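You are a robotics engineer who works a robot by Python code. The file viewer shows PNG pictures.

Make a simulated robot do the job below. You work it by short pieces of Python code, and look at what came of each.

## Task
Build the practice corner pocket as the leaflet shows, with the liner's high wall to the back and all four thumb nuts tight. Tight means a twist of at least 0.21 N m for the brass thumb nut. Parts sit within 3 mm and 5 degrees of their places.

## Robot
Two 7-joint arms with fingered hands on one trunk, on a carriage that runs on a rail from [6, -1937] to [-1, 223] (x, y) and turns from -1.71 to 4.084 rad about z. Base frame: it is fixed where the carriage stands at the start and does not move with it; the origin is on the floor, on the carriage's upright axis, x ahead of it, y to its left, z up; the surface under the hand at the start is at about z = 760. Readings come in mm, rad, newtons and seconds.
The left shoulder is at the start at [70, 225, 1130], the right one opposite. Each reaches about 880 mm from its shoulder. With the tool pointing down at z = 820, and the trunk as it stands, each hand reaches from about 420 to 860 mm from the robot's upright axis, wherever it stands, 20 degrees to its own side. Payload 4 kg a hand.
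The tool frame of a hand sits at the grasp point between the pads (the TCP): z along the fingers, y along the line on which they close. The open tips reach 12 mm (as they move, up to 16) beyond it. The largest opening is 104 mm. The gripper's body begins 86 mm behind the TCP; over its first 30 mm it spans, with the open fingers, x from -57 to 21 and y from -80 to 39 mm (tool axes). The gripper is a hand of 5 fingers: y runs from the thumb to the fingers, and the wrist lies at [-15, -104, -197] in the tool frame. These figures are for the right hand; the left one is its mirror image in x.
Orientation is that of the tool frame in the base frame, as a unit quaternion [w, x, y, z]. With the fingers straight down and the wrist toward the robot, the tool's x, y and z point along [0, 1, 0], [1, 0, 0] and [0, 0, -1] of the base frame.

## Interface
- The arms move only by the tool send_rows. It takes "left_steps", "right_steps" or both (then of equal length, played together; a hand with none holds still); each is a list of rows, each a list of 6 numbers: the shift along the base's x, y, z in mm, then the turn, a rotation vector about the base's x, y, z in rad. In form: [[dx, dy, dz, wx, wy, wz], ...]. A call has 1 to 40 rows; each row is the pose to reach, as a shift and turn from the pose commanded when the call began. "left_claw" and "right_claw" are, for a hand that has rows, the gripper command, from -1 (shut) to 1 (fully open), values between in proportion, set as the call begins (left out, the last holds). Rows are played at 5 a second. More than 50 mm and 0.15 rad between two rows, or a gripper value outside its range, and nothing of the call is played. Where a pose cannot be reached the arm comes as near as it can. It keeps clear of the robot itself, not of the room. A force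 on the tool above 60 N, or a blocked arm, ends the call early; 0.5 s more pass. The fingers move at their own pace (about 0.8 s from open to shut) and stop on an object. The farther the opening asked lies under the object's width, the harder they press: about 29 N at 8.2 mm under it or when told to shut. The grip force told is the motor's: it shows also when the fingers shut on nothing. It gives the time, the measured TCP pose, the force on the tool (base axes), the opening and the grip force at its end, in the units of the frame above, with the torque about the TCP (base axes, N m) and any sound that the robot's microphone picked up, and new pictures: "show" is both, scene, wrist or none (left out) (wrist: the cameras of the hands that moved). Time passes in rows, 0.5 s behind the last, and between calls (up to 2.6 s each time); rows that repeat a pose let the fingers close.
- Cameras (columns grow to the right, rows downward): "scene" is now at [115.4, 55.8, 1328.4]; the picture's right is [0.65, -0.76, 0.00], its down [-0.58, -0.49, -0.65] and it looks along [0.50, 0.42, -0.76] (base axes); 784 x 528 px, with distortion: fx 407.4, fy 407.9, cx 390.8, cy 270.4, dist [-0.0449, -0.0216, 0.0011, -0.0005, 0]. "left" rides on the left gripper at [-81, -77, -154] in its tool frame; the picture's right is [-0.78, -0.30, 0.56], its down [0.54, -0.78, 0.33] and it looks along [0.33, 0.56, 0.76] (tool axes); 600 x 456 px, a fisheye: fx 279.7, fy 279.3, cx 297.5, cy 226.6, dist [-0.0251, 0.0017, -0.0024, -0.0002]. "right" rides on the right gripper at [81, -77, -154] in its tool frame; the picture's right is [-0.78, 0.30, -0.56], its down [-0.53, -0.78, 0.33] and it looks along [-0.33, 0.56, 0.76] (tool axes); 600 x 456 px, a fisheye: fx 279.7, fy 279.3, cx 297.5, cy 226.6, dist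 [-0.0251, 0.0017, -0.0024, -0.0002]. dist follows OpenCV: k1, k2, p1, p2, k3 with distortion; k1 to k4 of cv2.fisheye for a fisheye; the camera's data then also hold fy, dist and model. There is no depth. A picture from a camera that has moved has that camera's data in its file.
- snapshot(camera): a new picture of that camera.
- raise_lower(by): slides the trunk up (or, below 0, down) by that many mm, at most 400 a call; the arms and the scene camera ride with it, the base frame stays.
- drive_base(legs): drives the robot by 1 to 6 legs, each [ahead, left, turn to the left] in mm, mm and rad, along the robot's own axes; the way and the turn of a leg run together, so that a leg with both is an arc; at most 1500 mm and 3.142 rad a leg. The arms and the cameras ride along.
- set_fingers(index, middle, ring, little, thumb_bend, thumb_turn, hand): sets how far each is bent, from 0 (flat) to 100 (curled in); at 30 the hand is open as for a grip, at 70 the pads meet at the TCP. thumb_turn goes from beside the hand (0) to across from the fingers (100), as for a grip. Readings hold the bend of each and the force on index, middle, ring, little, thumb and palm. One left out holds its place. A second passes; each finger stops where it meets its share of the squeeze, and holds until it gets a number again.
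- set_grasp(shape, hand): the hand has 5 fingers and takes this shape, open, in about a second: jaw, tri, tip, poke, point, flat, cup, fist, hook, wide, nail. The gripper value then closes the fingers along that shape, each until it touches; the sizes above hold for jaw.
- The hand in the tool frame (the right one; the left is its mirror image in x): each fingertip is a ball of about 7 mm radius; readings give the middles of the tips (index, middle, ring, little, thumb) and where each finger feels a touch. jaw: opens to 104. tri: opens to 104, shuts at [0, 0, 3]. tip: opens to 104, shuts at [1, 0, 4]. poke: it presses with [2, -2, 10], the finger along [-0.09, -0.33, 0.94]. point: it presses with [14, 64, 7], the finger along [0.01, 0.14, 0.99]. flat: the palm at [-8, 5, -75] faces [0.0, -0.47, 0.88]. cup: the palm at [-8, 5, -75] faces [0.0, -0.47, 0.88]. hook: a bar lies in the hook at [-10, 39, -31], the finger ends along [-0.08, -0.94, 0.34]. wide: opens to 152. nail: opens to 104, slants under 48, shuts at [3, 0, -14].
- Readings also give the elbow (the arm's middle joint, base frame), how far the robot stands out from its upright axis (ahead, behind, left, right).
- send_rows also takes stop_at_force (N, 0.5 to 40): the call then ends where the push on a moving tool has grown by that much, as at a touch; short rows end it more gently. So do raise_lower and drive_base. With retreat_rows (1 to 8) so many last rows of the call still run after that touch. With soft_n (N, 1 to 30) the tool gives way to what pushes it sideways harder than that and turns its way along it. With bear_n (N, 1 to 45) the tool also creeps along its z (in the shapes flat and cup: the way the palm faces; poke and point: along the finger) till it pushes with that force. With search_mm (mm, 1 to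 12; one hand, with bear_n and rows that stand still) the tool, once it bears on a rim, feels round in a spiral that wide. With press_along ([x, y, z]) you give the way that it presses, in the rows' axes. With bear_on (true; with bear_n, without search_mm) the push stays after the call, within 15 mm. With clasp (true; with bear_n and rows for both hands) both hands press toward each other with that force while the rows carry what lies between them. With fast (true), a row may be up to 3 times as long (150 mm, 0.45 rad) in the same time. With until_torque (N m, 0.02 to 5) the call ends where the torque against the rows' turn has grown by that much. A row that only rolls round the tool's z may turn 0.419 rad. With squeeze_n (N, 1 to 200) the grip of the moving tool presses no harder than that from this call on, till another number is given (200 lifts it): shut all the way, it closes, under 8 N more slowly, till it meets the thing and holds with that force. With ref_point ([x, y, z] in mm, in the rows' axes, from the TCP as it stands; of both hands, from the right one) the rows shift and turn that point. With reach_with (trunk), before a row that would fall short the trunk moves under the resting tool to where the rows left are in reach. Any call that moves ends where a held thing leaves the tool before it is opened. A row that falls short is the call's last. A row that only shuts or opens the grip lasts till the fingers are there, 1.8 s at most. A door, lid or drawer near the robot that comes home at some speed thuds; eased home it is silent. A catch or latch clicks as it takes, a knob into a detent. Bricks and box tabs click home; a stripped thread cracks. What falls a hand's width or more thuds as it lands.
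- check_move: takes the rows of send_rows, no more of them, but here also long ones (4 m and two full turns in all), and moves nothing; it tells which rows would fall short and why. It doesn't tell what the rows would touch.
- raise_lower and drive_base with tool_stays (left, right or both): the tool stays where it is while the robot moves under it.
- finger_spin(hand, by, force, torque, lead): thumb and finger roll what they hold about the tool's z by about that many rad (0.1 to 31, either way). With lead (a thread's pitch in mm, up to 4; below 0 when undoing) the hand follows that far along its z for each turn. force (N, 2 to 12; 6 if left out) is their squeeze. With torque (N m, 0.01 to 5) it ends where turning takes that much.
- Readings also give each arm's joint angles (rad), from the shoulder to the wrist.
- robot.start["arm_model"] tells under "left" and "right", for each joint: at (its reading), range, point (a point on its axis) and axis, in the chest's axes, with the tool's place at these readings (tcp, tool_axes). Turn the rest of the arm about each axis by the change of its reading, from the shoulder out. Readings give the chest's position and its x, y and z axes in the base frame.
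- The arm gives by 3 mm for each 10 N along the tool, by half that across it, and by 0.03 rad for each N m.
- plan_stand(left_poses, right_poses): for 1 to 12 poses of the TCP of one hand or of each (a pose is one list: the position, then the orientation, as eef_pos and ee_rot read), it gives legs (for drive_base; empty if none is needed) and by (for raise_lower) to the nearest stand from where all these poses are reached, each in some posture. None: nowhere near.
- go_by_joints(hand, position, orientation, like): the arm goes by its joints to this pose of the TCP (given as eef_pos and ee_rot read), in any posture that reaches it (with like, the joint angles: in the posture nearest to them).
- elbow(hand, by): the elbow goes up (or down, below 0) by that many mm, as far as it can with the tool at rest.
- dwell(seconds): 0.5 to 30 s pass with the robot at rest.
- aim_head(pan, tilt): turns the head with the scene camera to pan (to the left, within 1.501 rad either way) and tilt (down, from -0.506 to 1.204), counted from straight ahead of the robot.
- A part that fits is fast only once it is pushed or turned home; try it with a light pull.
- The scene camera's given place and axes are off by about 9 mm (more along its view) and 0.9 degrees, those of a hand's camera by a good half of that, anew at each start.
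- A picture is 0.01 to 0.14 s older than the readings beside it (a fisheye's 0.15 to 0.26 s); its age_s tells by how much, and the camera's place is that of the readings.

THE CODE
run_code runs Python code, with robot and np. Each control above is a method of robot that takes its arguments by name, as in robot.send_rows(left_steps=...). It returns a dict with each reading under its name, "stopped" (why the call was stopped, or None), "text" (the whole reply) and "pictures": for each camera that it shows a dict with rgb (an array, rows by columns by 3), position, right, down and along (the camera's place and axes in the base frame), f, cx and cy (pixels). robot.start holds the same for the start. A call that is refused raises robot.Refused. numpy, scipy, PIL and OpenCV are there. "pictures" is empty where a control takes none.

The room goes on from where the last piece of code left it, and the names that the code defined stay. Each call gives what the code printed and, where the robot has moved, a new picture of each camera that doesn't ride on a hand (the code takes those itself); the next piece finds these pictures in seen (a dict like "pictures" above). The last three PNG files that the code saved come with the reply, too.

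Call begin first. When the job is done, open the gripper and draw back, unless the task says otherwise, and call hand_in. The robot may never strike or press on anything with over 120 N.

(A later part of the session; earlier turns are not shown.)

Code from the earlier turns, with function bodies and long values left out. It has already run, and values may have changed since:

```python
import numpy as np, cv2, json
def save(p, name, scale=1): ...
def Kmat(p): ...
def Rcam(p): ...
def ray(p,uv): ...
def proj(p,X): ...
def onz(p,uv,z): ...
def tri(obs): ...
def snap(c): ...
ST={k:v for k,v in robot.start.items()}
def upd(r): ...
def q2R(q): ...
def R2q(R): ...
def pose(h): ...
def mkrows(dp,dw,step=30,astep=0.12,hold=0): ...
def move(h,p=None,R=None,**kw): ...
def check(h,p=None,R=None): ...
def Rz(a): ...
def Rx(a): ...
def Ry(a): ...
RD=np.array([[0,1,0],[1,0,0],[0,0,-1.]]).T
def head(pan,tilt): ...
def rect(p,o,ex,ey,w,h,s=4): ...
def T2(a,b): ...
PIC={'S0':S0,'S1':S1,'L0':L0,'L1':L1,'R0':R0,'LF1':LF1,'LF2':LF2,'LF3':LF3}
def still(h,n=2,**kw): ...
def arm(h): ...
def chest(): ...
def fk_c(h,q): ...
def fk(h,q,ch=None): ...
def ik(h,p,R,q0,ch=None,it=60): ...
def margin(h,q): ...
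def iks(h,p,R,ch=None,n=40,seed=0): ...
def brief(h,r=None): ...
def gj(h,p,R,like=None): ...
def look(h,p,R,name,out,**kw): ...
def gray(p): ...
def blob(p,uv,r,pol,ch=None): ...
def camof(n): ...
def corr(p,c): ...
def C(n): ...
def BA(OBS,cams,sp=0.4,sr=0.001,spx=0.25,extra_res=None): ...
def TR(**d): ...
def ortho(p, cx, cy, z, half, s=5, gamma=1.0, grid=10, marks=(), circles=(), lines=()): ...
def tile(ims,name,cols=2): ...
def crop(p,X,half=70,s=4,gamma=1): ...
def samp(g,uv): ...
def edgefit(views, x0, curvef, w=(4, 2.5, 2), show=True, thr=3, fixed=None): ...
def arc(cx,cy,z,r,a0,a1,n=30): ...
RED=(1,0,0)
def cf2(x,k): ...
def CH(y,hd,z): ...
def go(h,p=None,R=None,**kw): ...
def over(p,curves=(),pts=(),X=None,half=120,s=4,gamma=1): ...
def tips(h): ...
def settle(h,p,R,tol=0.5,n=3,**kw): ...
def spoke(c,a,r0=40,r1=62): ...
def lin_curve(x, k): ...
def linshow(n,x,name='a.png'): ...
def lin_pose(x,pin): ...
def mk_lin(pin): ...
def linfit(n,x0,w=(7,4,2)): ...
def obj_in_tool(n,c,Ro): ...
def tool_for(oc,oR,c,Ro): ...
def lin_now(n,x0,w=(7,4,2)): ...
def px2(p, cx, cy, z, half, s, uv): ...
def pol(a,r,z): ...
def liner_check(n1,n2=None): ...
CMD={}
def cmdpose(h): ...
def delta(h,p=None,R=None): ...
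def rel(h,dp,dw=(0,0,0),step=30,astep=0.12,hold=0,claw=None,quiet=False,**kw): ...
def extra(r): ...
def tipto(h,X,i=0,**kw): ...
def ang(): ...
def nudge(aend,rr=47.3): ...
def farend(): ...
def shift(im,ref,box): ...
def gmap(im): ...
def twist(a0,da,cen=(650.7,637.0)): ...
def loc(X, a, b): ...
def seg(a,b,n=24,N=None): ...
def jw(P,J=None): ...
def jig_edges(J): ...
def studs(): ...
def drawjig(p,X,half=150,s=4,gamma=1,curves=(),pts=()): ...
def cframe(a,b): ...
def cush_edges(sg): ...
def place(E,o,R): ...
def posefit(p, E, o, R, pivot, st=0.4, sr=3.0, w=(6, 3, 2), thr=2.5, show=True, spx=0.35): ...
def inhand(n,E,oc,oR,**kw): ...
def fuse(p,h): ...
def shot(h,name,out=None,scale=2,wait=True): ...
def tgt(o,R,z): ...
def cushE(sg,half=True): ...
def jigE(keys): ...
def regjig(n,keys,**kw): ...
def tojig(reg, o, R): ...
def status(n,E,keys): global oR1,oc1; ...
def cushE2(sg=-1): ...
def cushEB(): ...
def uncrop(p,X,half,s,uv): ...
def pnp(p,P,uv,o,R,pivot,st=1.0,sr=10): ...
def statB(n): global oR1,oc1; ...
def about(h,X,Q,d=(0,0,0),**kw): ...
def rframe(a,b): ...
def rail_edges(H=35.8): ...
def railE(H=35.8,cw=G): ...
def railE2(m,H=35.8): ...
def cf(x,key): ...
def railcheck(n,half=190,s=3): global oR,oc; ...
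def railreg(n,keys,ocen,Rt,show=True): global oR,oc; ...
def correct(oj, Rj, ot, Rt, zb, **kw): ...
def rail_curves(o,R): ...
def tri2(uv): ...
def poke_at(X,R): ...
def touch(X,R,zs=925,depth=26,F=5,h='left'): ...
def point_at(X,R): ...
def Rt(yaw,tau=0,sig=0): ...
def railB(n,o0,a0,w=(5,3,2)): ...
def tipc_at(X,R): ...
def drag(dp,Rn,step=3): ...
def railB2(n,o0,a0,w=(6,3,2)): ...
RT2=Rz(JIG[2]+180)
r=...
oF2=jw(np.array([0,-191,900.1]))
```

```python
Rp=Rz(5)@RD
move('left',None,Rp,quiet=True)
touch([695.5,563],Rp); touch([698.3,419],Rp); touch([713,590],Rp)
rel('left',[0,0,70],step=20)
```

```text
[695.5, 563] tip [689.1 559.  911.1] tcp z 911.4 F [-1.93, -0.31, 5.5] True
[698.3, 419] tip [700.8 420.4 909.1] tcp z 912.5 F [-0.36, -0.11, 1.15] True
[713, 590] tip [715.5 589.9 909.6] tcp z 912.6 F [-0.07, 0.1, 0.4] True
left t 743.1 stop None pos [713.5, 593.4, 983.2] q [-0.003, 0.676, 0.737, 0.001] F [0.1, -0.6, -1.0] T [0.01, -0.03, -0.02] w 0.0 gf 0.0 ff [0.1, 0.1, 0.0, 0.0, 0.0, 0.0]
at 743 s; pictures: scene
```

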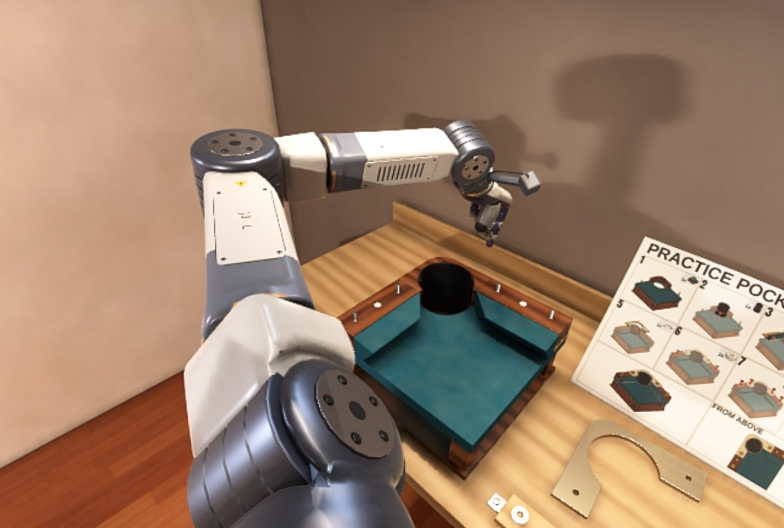

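```python
upd(robot.set_grasp(shape='nail',hand='left'))
go('left',np.array([650,720,985.]),Rz(45)@RD,hold=2,step=25)
shot('left','L100','b.png')
print(liner_check('L100'))
```

```text
left t 746.0 stop None pos [648.4, 720.6, 982.9] q [0.001, 0.383, 0.924, 0.001] F [-0.4, -0.4, 0.6] T [0.0, 0.01, -0.02] w 98.1 gf 0.1 ff [0.0, 0.0, 0.1, 0.1, 0.0, 0.0]
  elbow [253.9, 699.7, 1246.7] q [0.759, 1.984, -1.023, 1.632, 1.241, -1.042, 1.223] chest [0.1, 221.6, 1152.2]
left t 748.5 stop None pos [640.5, 764.6, 1001.4] q [0.002, 0.707, 0.708, -0.002] F [-0.1, -0.5, -0.2] T [0.01, -0.04, -0.01] w 98.1 gf 0.1 ff [0.0, 0.1, 0.1, 0.0, 0.0, 0.0]
  elbow [222.8, 714.5, 1215.4] q [1.094, 2.011, -1.255, 1.347, 1.906, -0.862, -0.185] chest [-0.1, 221.6, 1152.2]
None
at 749 s; pictures: scene, b.png, a.png
```

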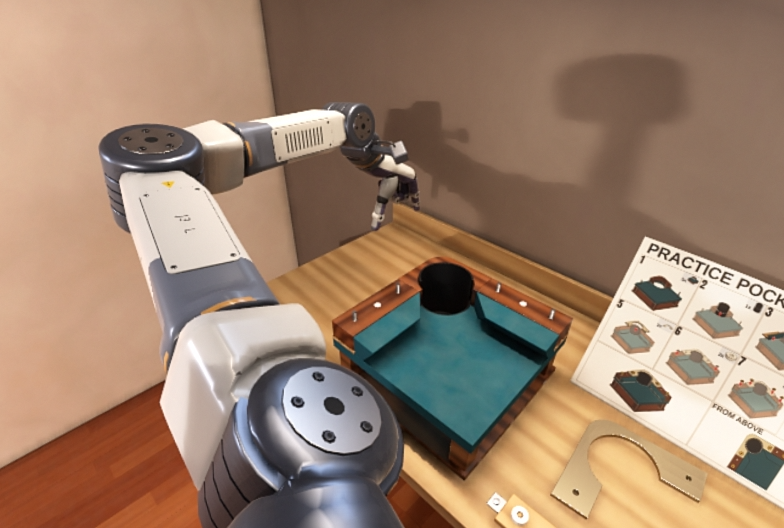

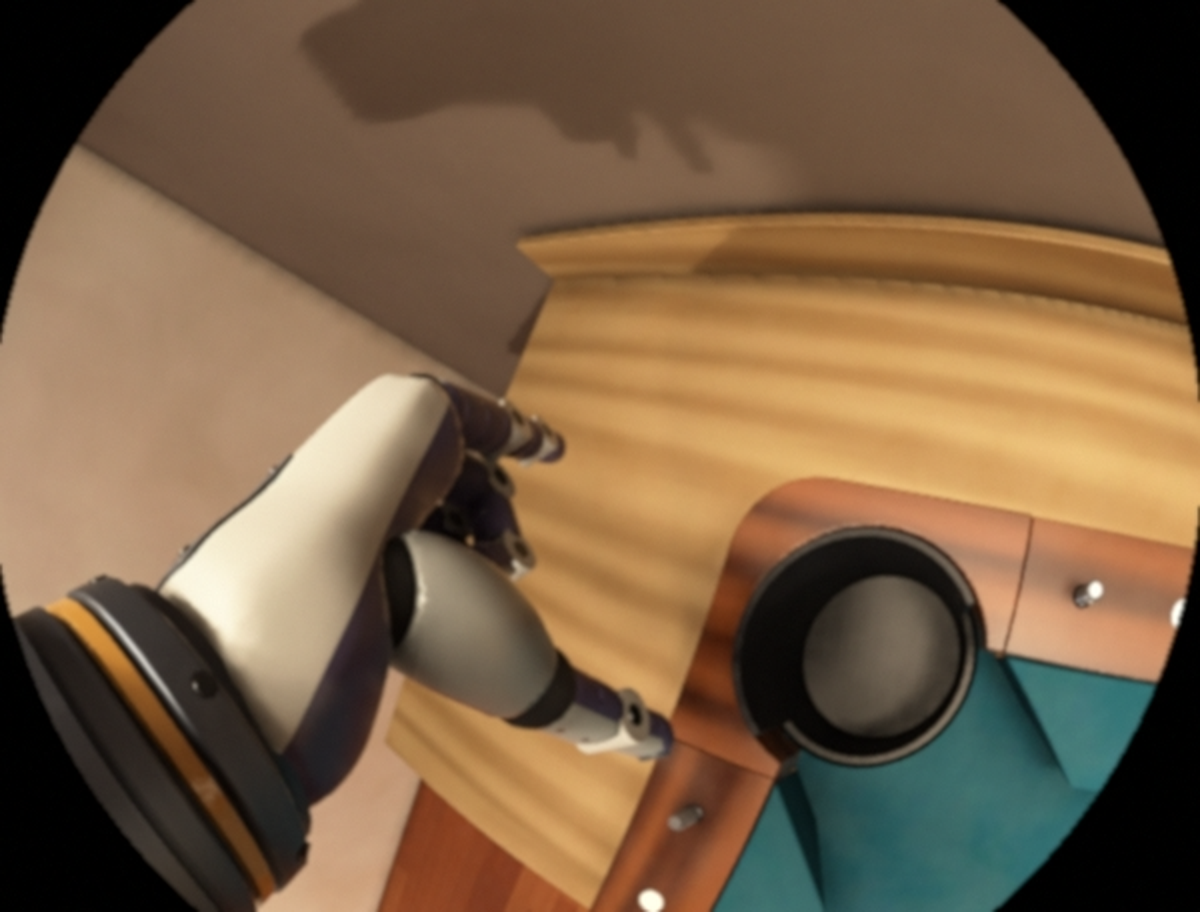

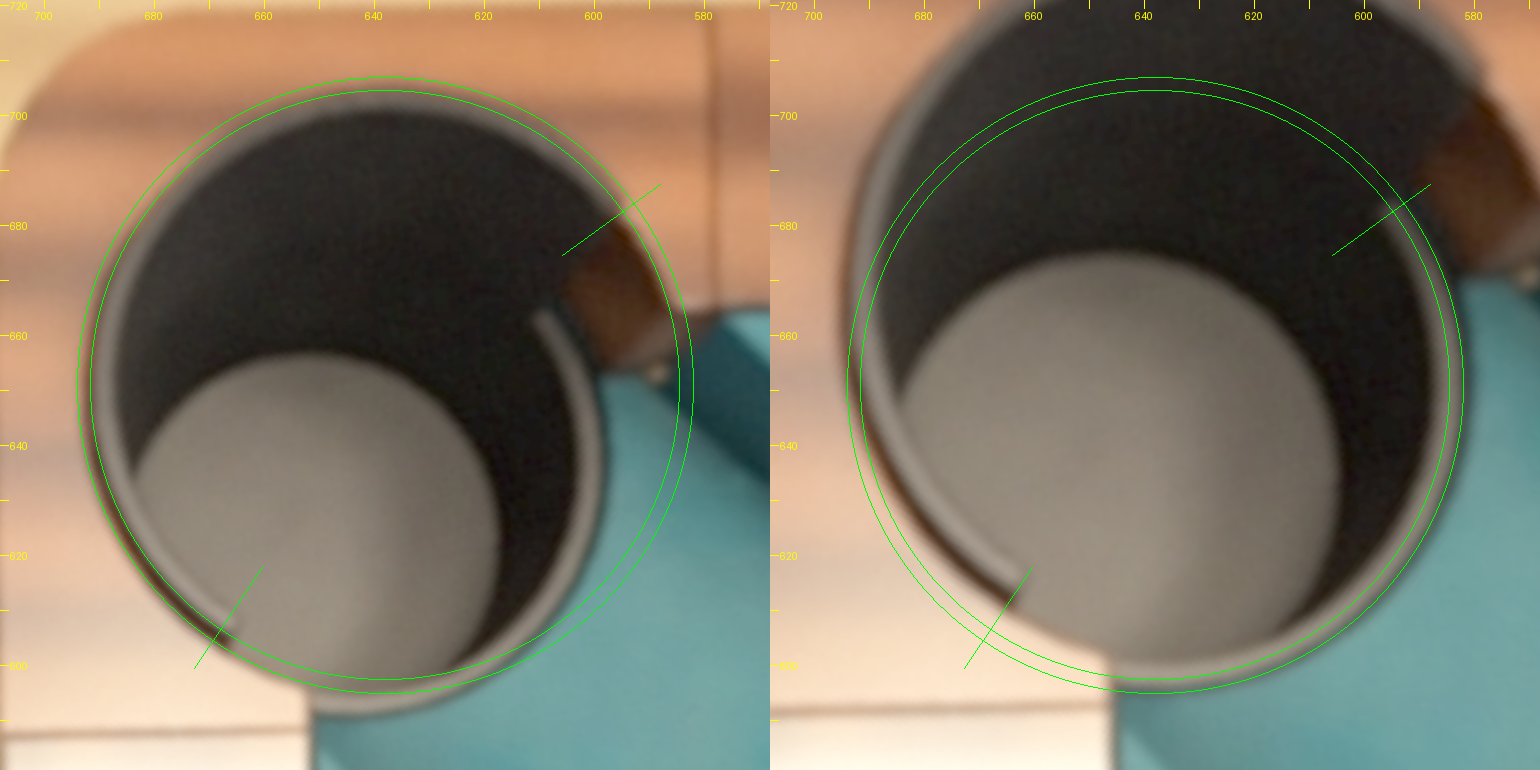

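```python
print(pose('right')[0])
go('left',np.array([620,450,1010.]),Rz(0)@RD,step=30,claw=0)
go('left',np.array([640,290,900.]),Rz(0)@RD,hold=2,step=25)
shot('left','L101','a.png')
go('left',np.array([560,290,880.]),Rz(20)@RD,hold=2,step=25)
shot('left','L102','b.png')
head(0.6,0.8)
```

```text
[ 482.2  -66.2 1110.2]
left t 751.8 stop None pos [619.5, 449.3, 1008.1] q [0.002, 0.706, 0.708, -0.002] F [0.6, 0.4, 0.6] T [0.02, -0.01, 0.04] w 51.6 gf 0.2 ff [0.1, 0.0, 0.1, 0.1, 0.0, 0.1]
  elbow [293.5, 697.2, 1206.6] q [0.822, 1.81, -0.761, 2.119, 1.222, -1.157, 0.995] chest [-0.1, 221.7, 1151.8]
left t 754.0 stop None pos [638.7, 289.4, 900.9] q [0.002, 0.706, 0.708, -0.002] F [0.1, 0.2, -0.2] T [-0.01, -0.01, 0.0] w 51.6 gf 0.0 ff [0.1, 0.0, 0.0, 0.0, 0.0, 0.0]
  elbow [416.9, 598.1, 1060.5] q [0.792, 1.164, -0.829, 2.04, 0.714, -1.487, 1.237] chest [-1.1, 221.5, 1154.5]
left t 756.2 stop None pos [561.3, 290.8, 879.6] q [-0.001, 0.573, 0.82, 0.0] F [0.1, 0.0, -0.9] T [0.02, 0.0, -0.01] w 51.6 gf 0.1 ff [0.0, 0.0, 0.0, 0.0, 0.0, 0.0]
  elbow [417.0, 583.6, 1031.0] q [0.71, 1.08, -0.86, 2.251, 0.585, -1.869, 1.698] chest [-1.0, 221.2, 1154.5]
at 758 s; pictures: scene, a.png, b.png
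```

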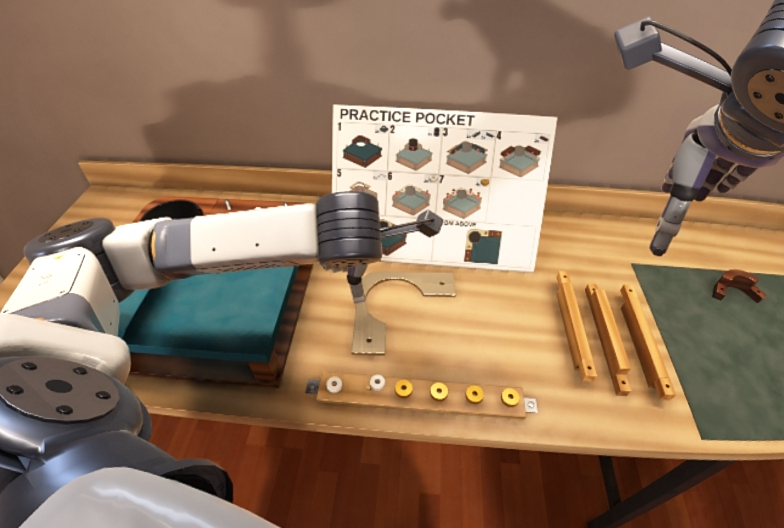

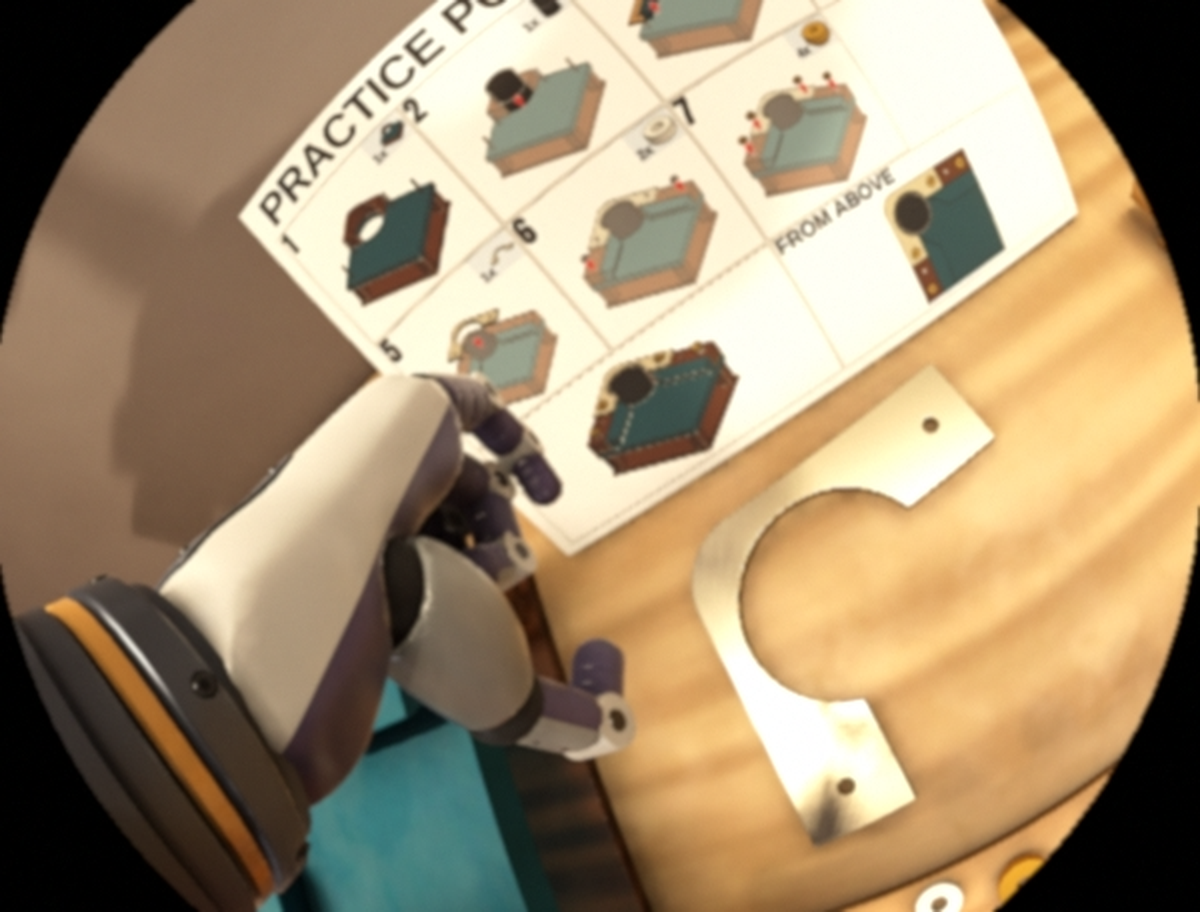

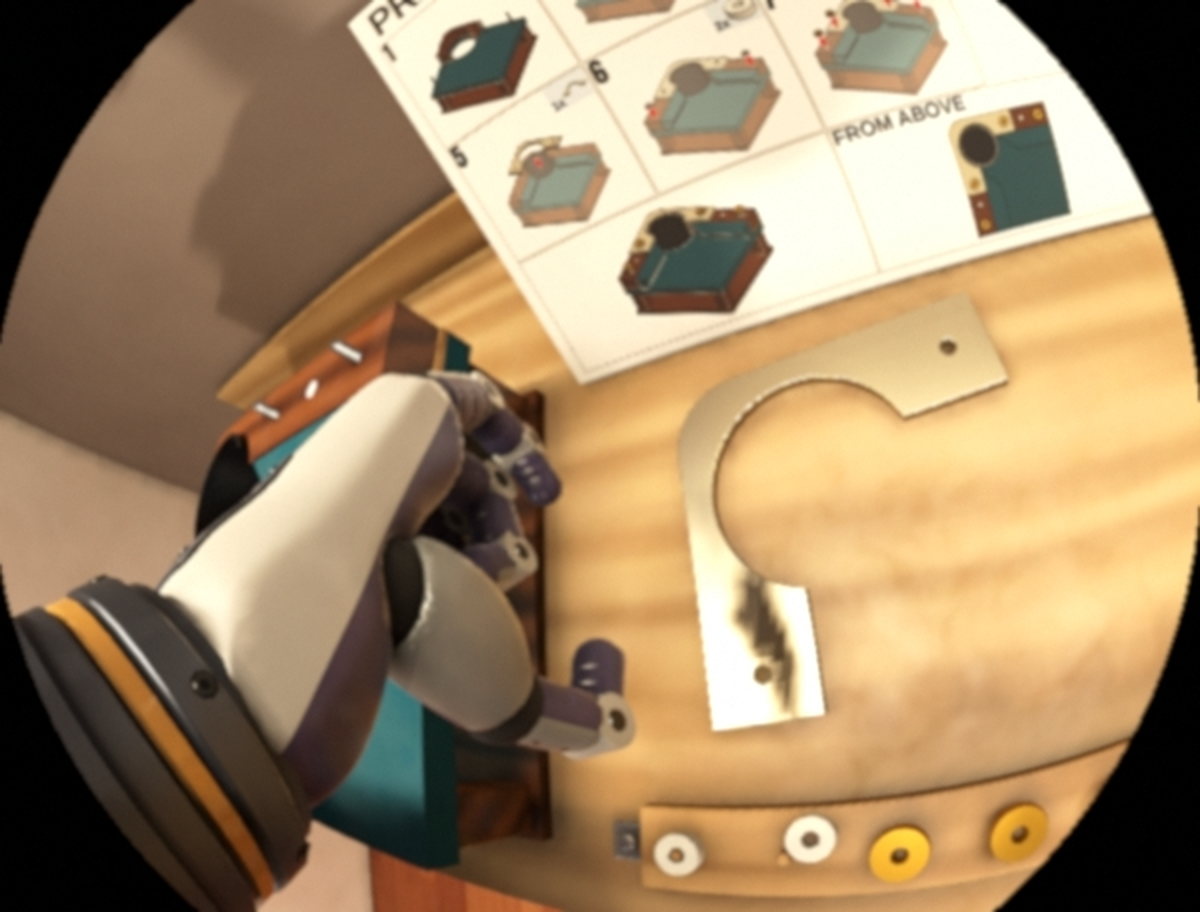

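```python
r=upd(robot.elbow(hand='left',by=90)); arm('left'); CMD['left']=pose('left')
for k,(a,b) in dict(h1=((846,786),(763,675)),h2=((931,425),(948,347))).items():
    uv={'L101':blob(PIC['L101'],np.array(a)/2,4,-1),'L102':blob(PIC['L102'],np.array(b)/2,4,-1)}
    print(k,tri2(uv))
tile([ortho(C(n),600,205,765,120,3.2) for n in ('L101','L102')],'a.png',2)
```

```text
elbow [441.7, 584.3, 1119.8] q [1.391, 1.182, -1.634, 2.253, 0.773, -1.677, 1.943] chest [0.2, 221.3, 1151.1]
h1 (array([523.636, 265.887, 770.736]), {'L101': array([-0.12,  0.15]), 'L102': array([ 0.16, -0.11])})
h2 (array([667.47 , 140.838, 770.273]), {'L101': array([ 0.08, -0.12]), 'L102': array([-0.11,  0.09])})
at 760 s; pictures: scene, a.png
```

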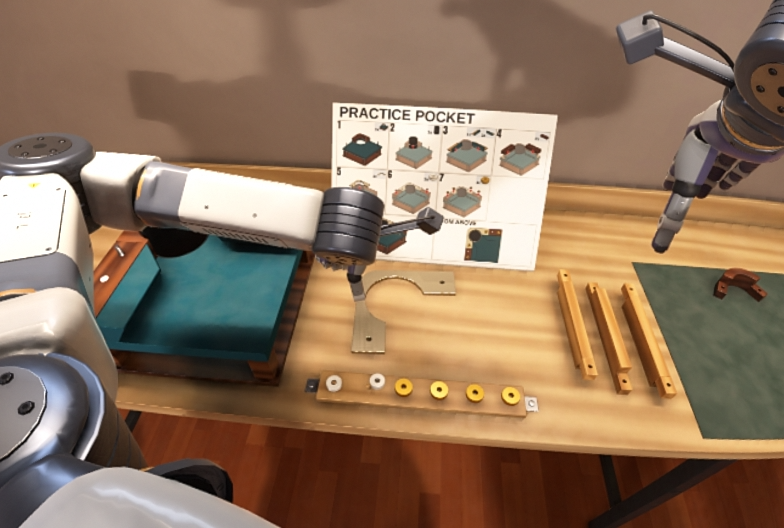

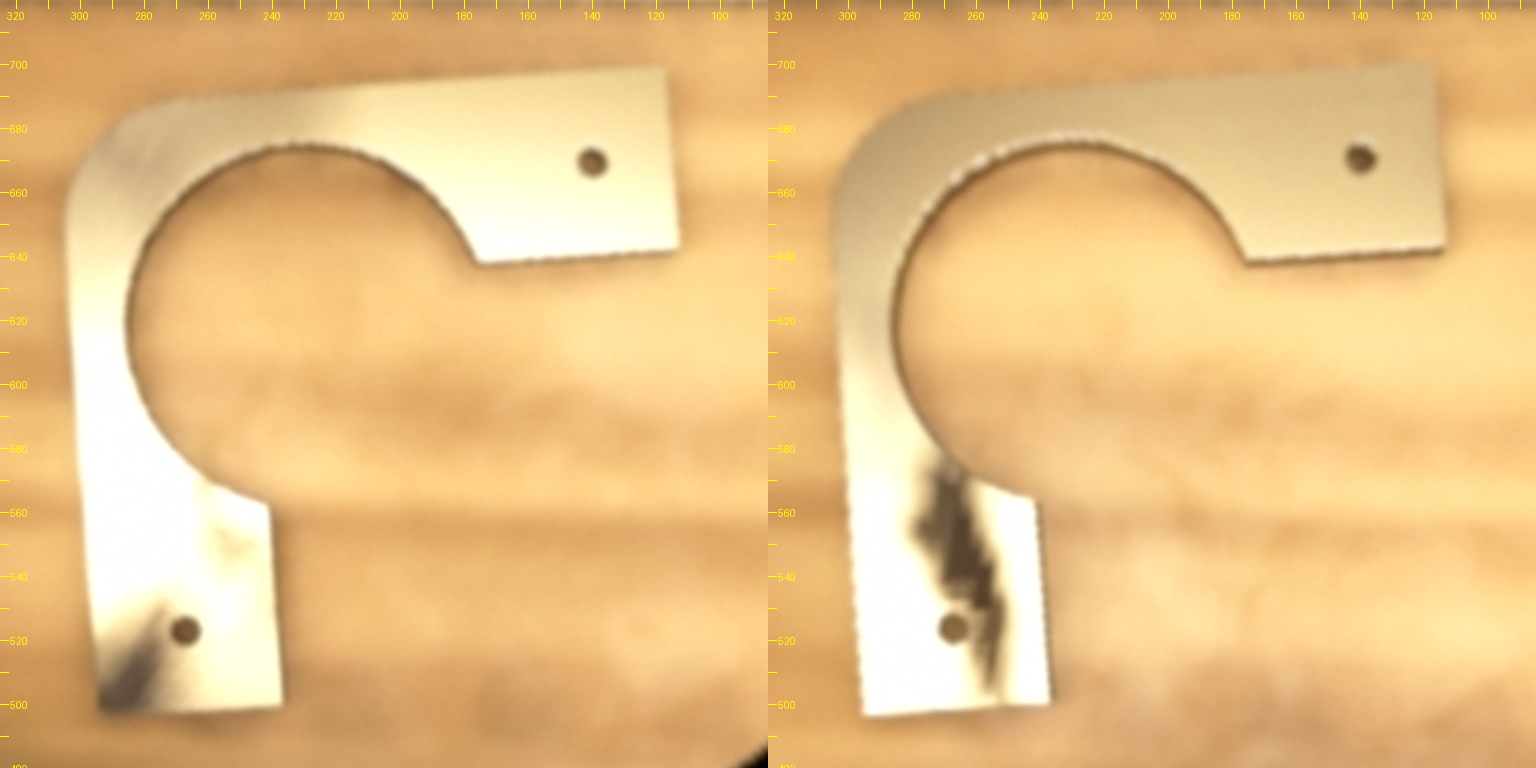

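```python
Rn=Rz(20)@RD
go('left',np.array([600,235,800.]),Rn,step=25,claw=-1,hold=3); print(tips('left'))
def probe(h,depth=60,F=2.5,step=2):
    r=rel(h,[0,0,-depth],step=step,stop_at_force=F,quiet=True); upd(robot.dwell(seconds=0.5))
    print('tcp',pose(h)[0].round(1),'tips z',tips(h)[[0,4],2].round(1),'F',ST[h+'_mean force'],ST[h+'_touch'] if h+'_touch' in ST else '',bool(r['stopped'])); return pose(h)[0][2]
move('left',np.array([600,235,775.]),Rn,step=10,stop_at_force=2.5,quiet=True)
zt=probe('left',30,step=1)
shot('left','L103','a.png')
rel('left',[0,0,25],step=10,quiet=True)
move('left',np.array([545,270,775.]),Rn,step=15,quiet=True)
zp=probe('left',30,step=1)
shot('left','L104','b.png')
rel('left',[0,0,40],step=10,quiet=True); arm('left')
```

```text
left t 761.9 stop None pos [597.8, 236.0, 798.7] q [-0.002, 0.574, 0.819, 0.0] F [0.2, -0.3, 0.1] T [-0.01, 0.05, -0.05] w 10.8 gf 0.0 ff [0.0, 0.1, 0.1, 0.0, 0.0, 0.0]
  elbow [472.1, 524.1, 1083.9] q [1.274, 0.949, -1.693, 1.963, 0.663, -1.557, 1.998] chest [-0.0, 221.6, 1151.4]
[[604.633 233.968 811.473]
 [591.397 243.405 845.938]
 [583.222 256.898 854.196]
 [578.338 267.761 861.237]
 [579.281 226.457 814.339]]
tcp [599.  235.5 752.6] tips z [766.1 767.8] F [0.02, -0.07, 0.55] [[-5.0, 2.4, 10.8], None, None, None, None] True
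tcp [545.1 269.4 761.7] tips z [775.2 776.9] F [-0.22, 0.11, 0.52] [[-5.0, 2.4, 10.8], None, None, None, None] True
  elbow [457.2, 557.1, 1084.9] q [1.23, 1.063, -1.705, 2.18, 0.607, -1.63, 2.084] chest [-0.7, 221.0, 1150.2]
at 779 s; pictures: scene, a.png, b.png
```

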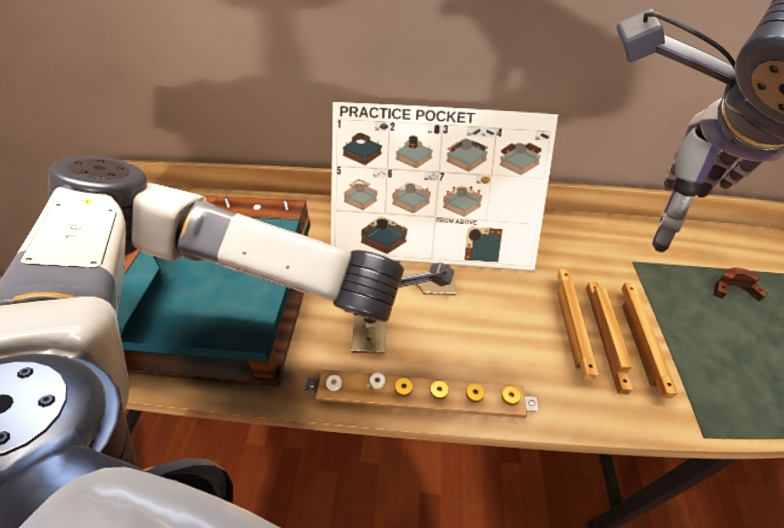

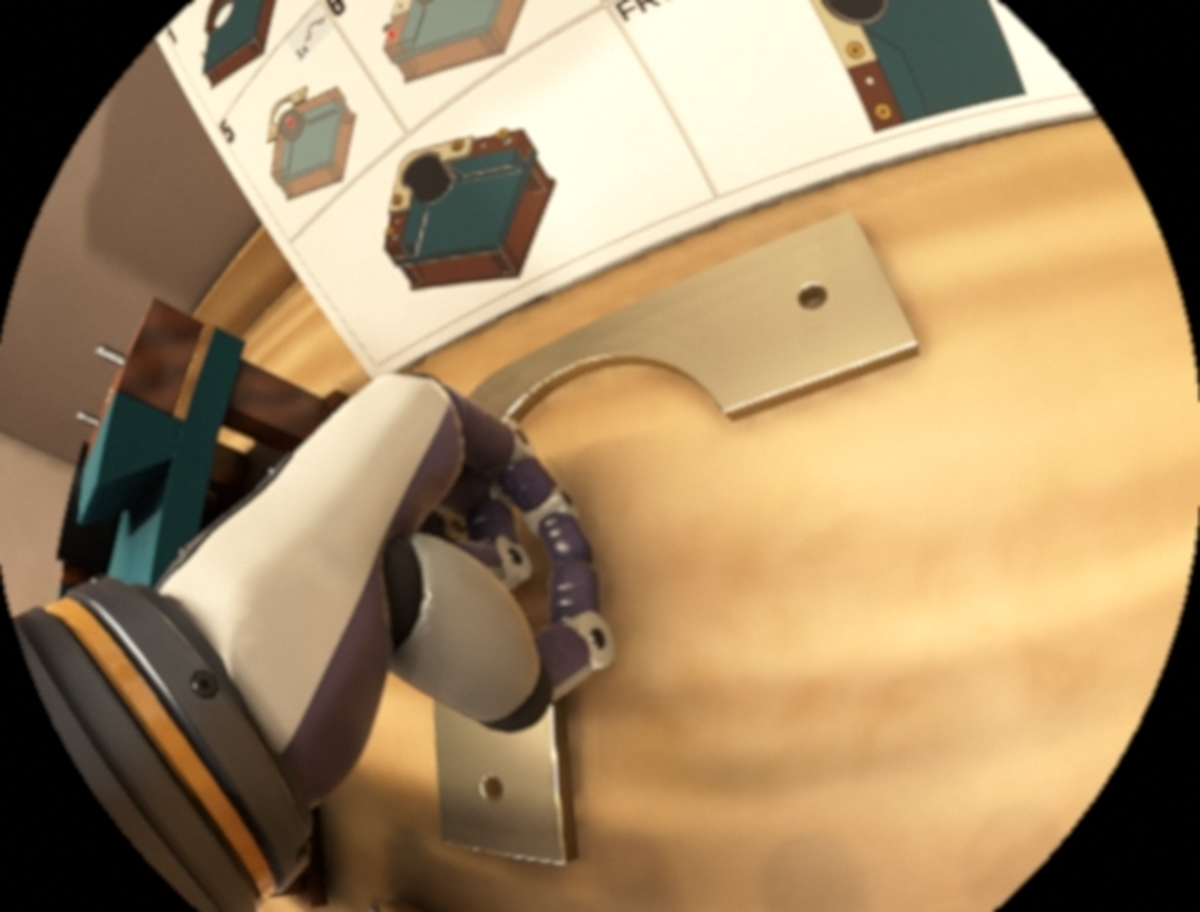

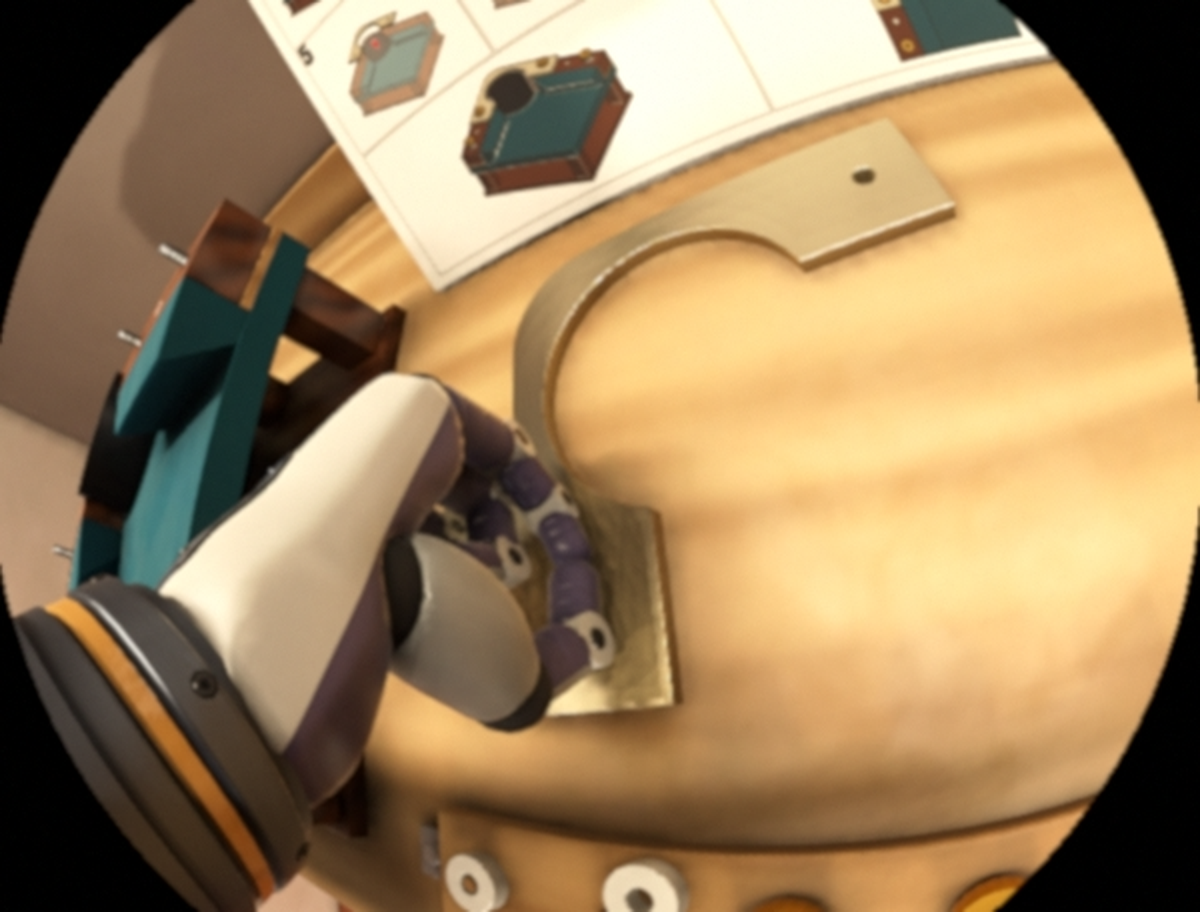

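```python
uvs=dict(h1={'L101':(846,786),'L102':(763,675),'L103':(491,788)},h2={'L101':(931,425),'L102':(948,347),'L103':(812,296),'L104':(863,176)})
for k,d in uvs.items():
    print(k,tri2({n:blob(PIC[n],np.array(u)/2,5,-1) for n,u in d.items()}))
for z in (767,760):
    tile([ortho(C(n),665,150,z,45,8) for n in ('L102','L103')],'a%d.png'%z,2)
crop(C('L103'),[640,140,764],half=70,s=8).save('b.png')
```

```text
h1 (array([523.499, 266.849, 766.641]), {'L101': array([-0.27, -0.25]), 'L102': array([0.2 , 0.12]), 'L103': array([-0.09,  0.32])})
h2 (array([669.105, 140.214, 766.508]), {'L101': array([-0.22, -0.27]), 'L102': array([0.01, 0.37]), 'L103': array([0.44, 0.73]), 'L104': array([-0.22, -0.67])})
at 779 s; pictures: a767.png, a760.png, b.png
```

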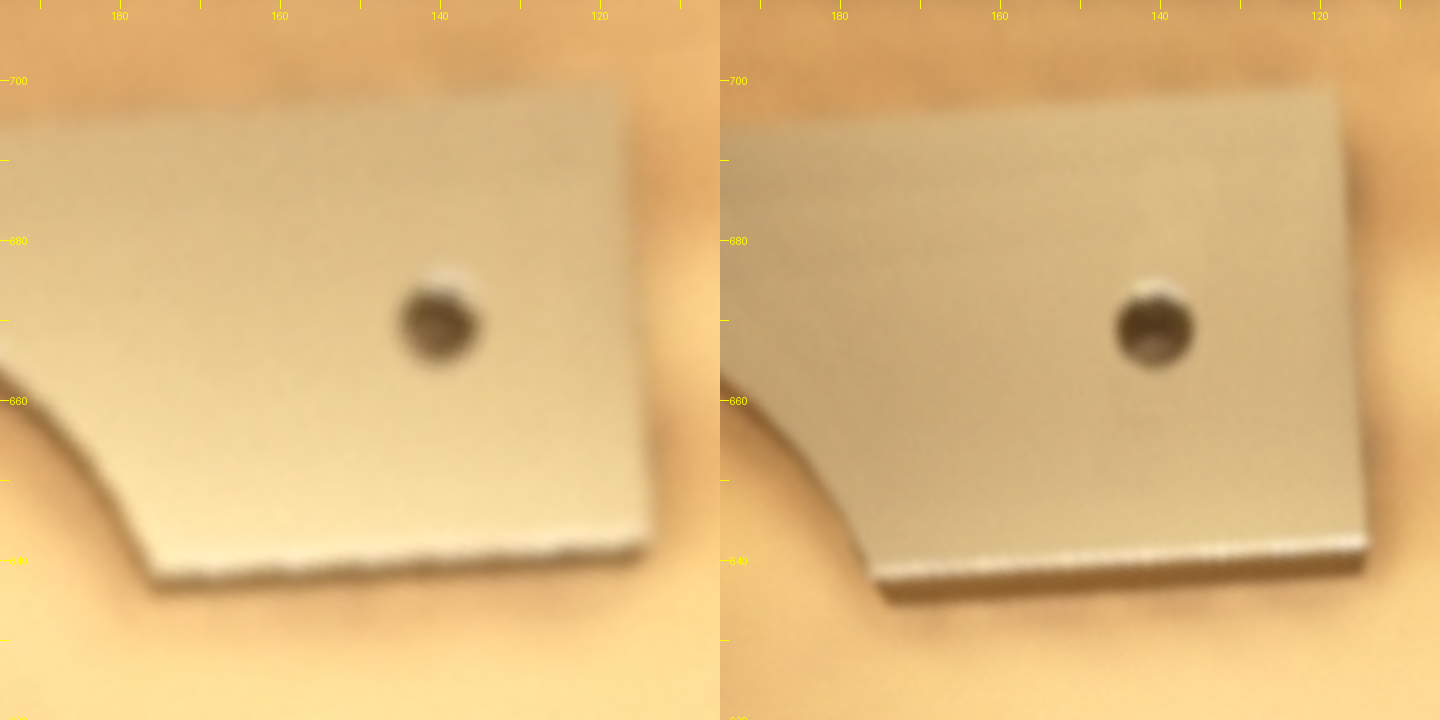

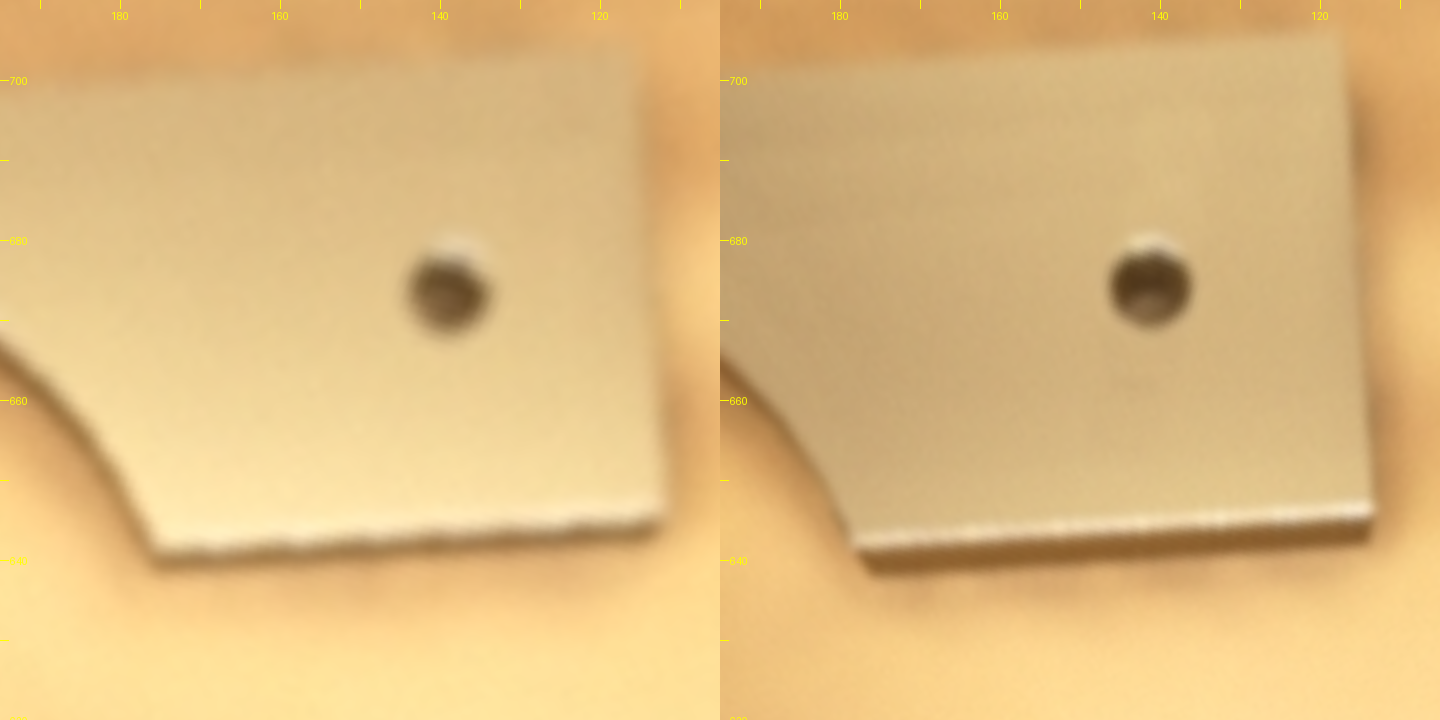

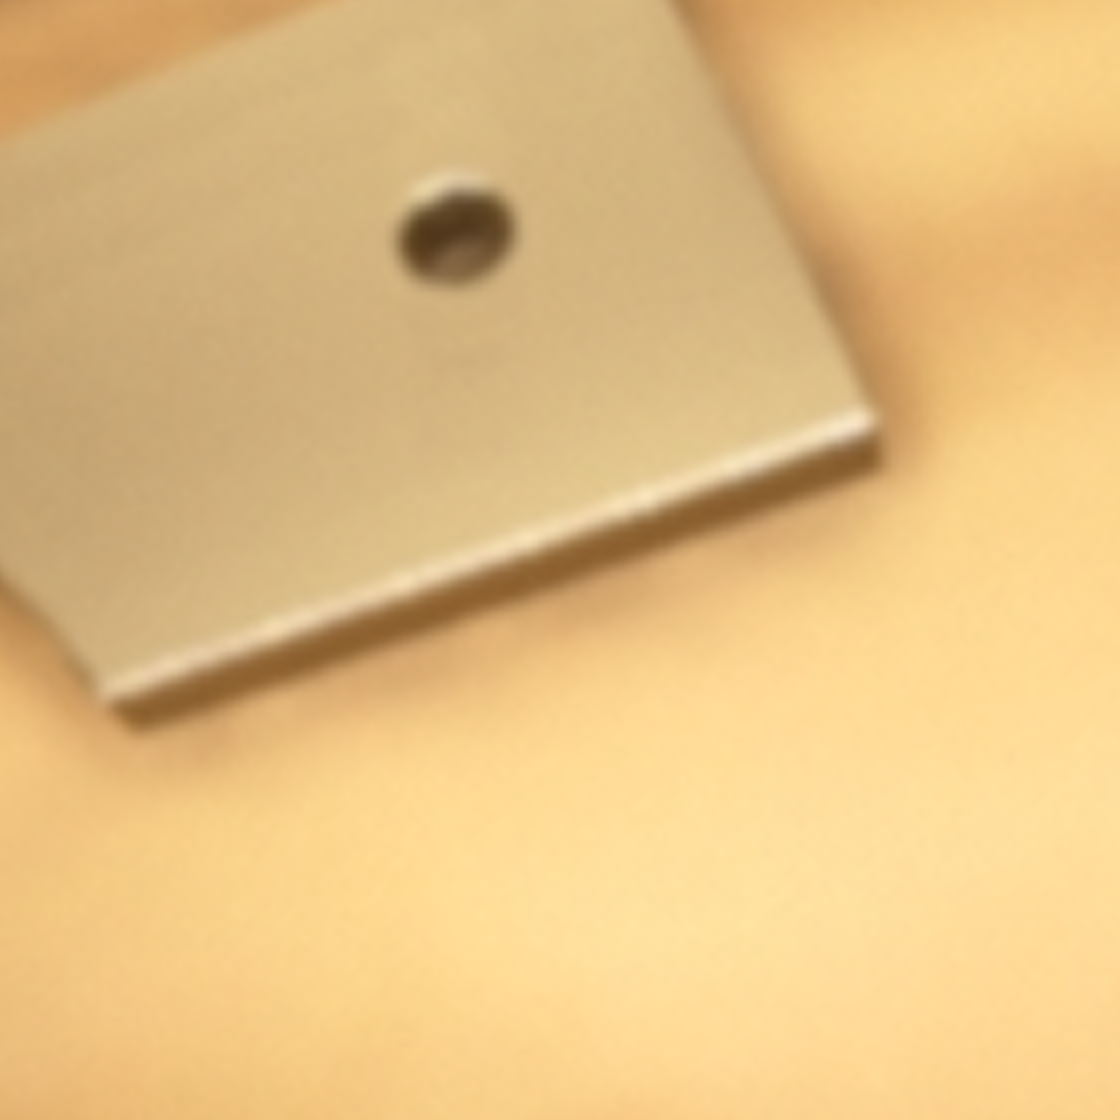

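```python
ZP=767.3
def plate_model(m):
    out,end,inn,rc,rr,rh=m; cc=-43.5
    D={}
    D['o1']=seg([-end+3,out,0],[out-rr-3,out,0],24,[0,1,0]); D['o2']=seg([out,-end+3,0],[out,out-rr-3,0],24,[1,0,0])
    D['e1']=seg([-end,-inn+3,0],[-end,out-3,0],12,[-1,0,0]); D['e2']=seg([-inn+3,-end,0],[out-3,-end,0],12,[0,-1,0])
    D['i1']=seg([-end+3,-inn,0],[-103,-inn,0],12,[0,-1,0]); D['i2']=seg([-inn,-end+3,0],[-inn,-103,0],12,[-1,0,0])
    P,N=arc(cc,cc,0,rc,-70,160,50); D['c']=(P,-N)
    D['r']=arc(out-rr,out-rr,0,rr,0,90,14)
    D['h1']=arc(-136,0,0,rh,0,360,24); D['h2']=arc(0,-136,0,rh,0,360,24)
    return D
h1=np.array([523.5,266.8]); h2=np.array([668.8,140.3]); a=np.degrees(np.arctan2(*(h2-h1)[::-1]))+45; o=(h1+h2)/2+(Rz(a)@np.array([68,68,0]))[:2]; print(o,a,np.linalg.norm(h2-h1))
def cf(x,key):
    P,N=plate_model(x[3:9])[key]; R=Rz(x[2]); return P@R.T+[x[0],x[1],x[9]],N@R.T
BL=(-0.5,0,1)
views=[(C('L101'),k,-1,BL) for k in ('o1','o2','e2','i1','i2','c','r')]+[(C('L102'),k,-1,BL) for k in ('o1','o2','e1','e2','i1','r')]+[(C('L103'),k,-1,BL) for k in ('o2','e2','e1')]+[(C(n),k,1,RED) for n in ('L101','L102','L103') for k in ('h1','h2')]
x=edgefit(views,[o[0],o[1],a,29,161,29,57,40,4.7,767],cf,w=(3,2,1.5),thr=2)
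PM=x[3:9]; oP=np.array([x[0],x[1],x[9]]); RP=Rz(x[2])
gx,gy=np.meshgrid(np.arange(-170,32,.25),np.arange(-170,32,.25)); out,end,inn,rc,rr,rh=PM
m=(gx<out)&(gy<out)&(gx>-end)&(gy>-end)&((gx>-inn)|(gy>-inn))&(np.hypot(gx+43.5,gy+43.5)>rc)&~((gx>out-rr)&(gy>out-rr)&(np.hypot(gx-out+rr,gy-out+rr)>rr))&(np.hypot(gx+136,gy)>rh)&(np.hypot(gx,gy+136)>rh)
print('area',m.sum()/16,'com',gx[m].mean(),gy[m].mean())
over(C('L101'),[cf(x,k)[0] for k in plate_model(PM)],X=[600,205,767],half=140,s=4).save('a.png')
for cl_ in (0.6,0.45,0.3,0.15,-0.3):
    still('left',2,left_claw=cl_); p,R=pose('left'); print(cl_,ST['left_opening'] if 'left_opening' in ST else [k for k in ST if 'open' in k or 'width' in k],((tips('left')[[0,4]]-p)@R).round(1).tolist())
```

```text
[659.296 276.08 ] 3.9567614261351736 192.65082403145848
fit [658.83 276.09   4.05  29.19 160.66  28.14  56.06  42.43   4.44 767.28] rms 0.4 [(23, 0.25), (24, 0.24), (12, -0.01), (12, 0.12), (12, -0.11), (50, -0.02), (14, -0.12), (24, -0.12), (24, -0.32), (12, 0.24), (12, -0.01), (12, -0.0), (13, 0.19), (24, -0.14), (12, 0.23), (12, -0.83), (24, 0.02), (24, 0.07), (24, -0.06), (24, -0.05), (23, 0.13), (24, -0.08)]
area 12477.0625 com -43.737959155049516 -43.737959155049516
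0.6 ['left_grip_width', 'right_grip_width'] [[0.1, 49.5, 3.7], [-0.5, -50.6, 2.5]]
0.45 ['left_grip_width', 'right_grip_width'] [[0.1, 44.2, 4.6], [-0.1, -45.6, 3.3]]
0.3 ['left_grip_width', 'right_grip_width'] [[-0.4, 40.2, 0.4], [-1.1, -42.1, 1.2]]
0.15 ['left_grip_width', 'right_grip_width'] [[0.5, 35.0, -5.5], [0.1, -35.9, -5.8]]
-0.3 ['left_grip_width', 'right_grip_width'] [[-1.1, 25.0, -13.9], [-1.1, -25.6, -16.5]]
at 786 s; pictures: scene, a.png
```

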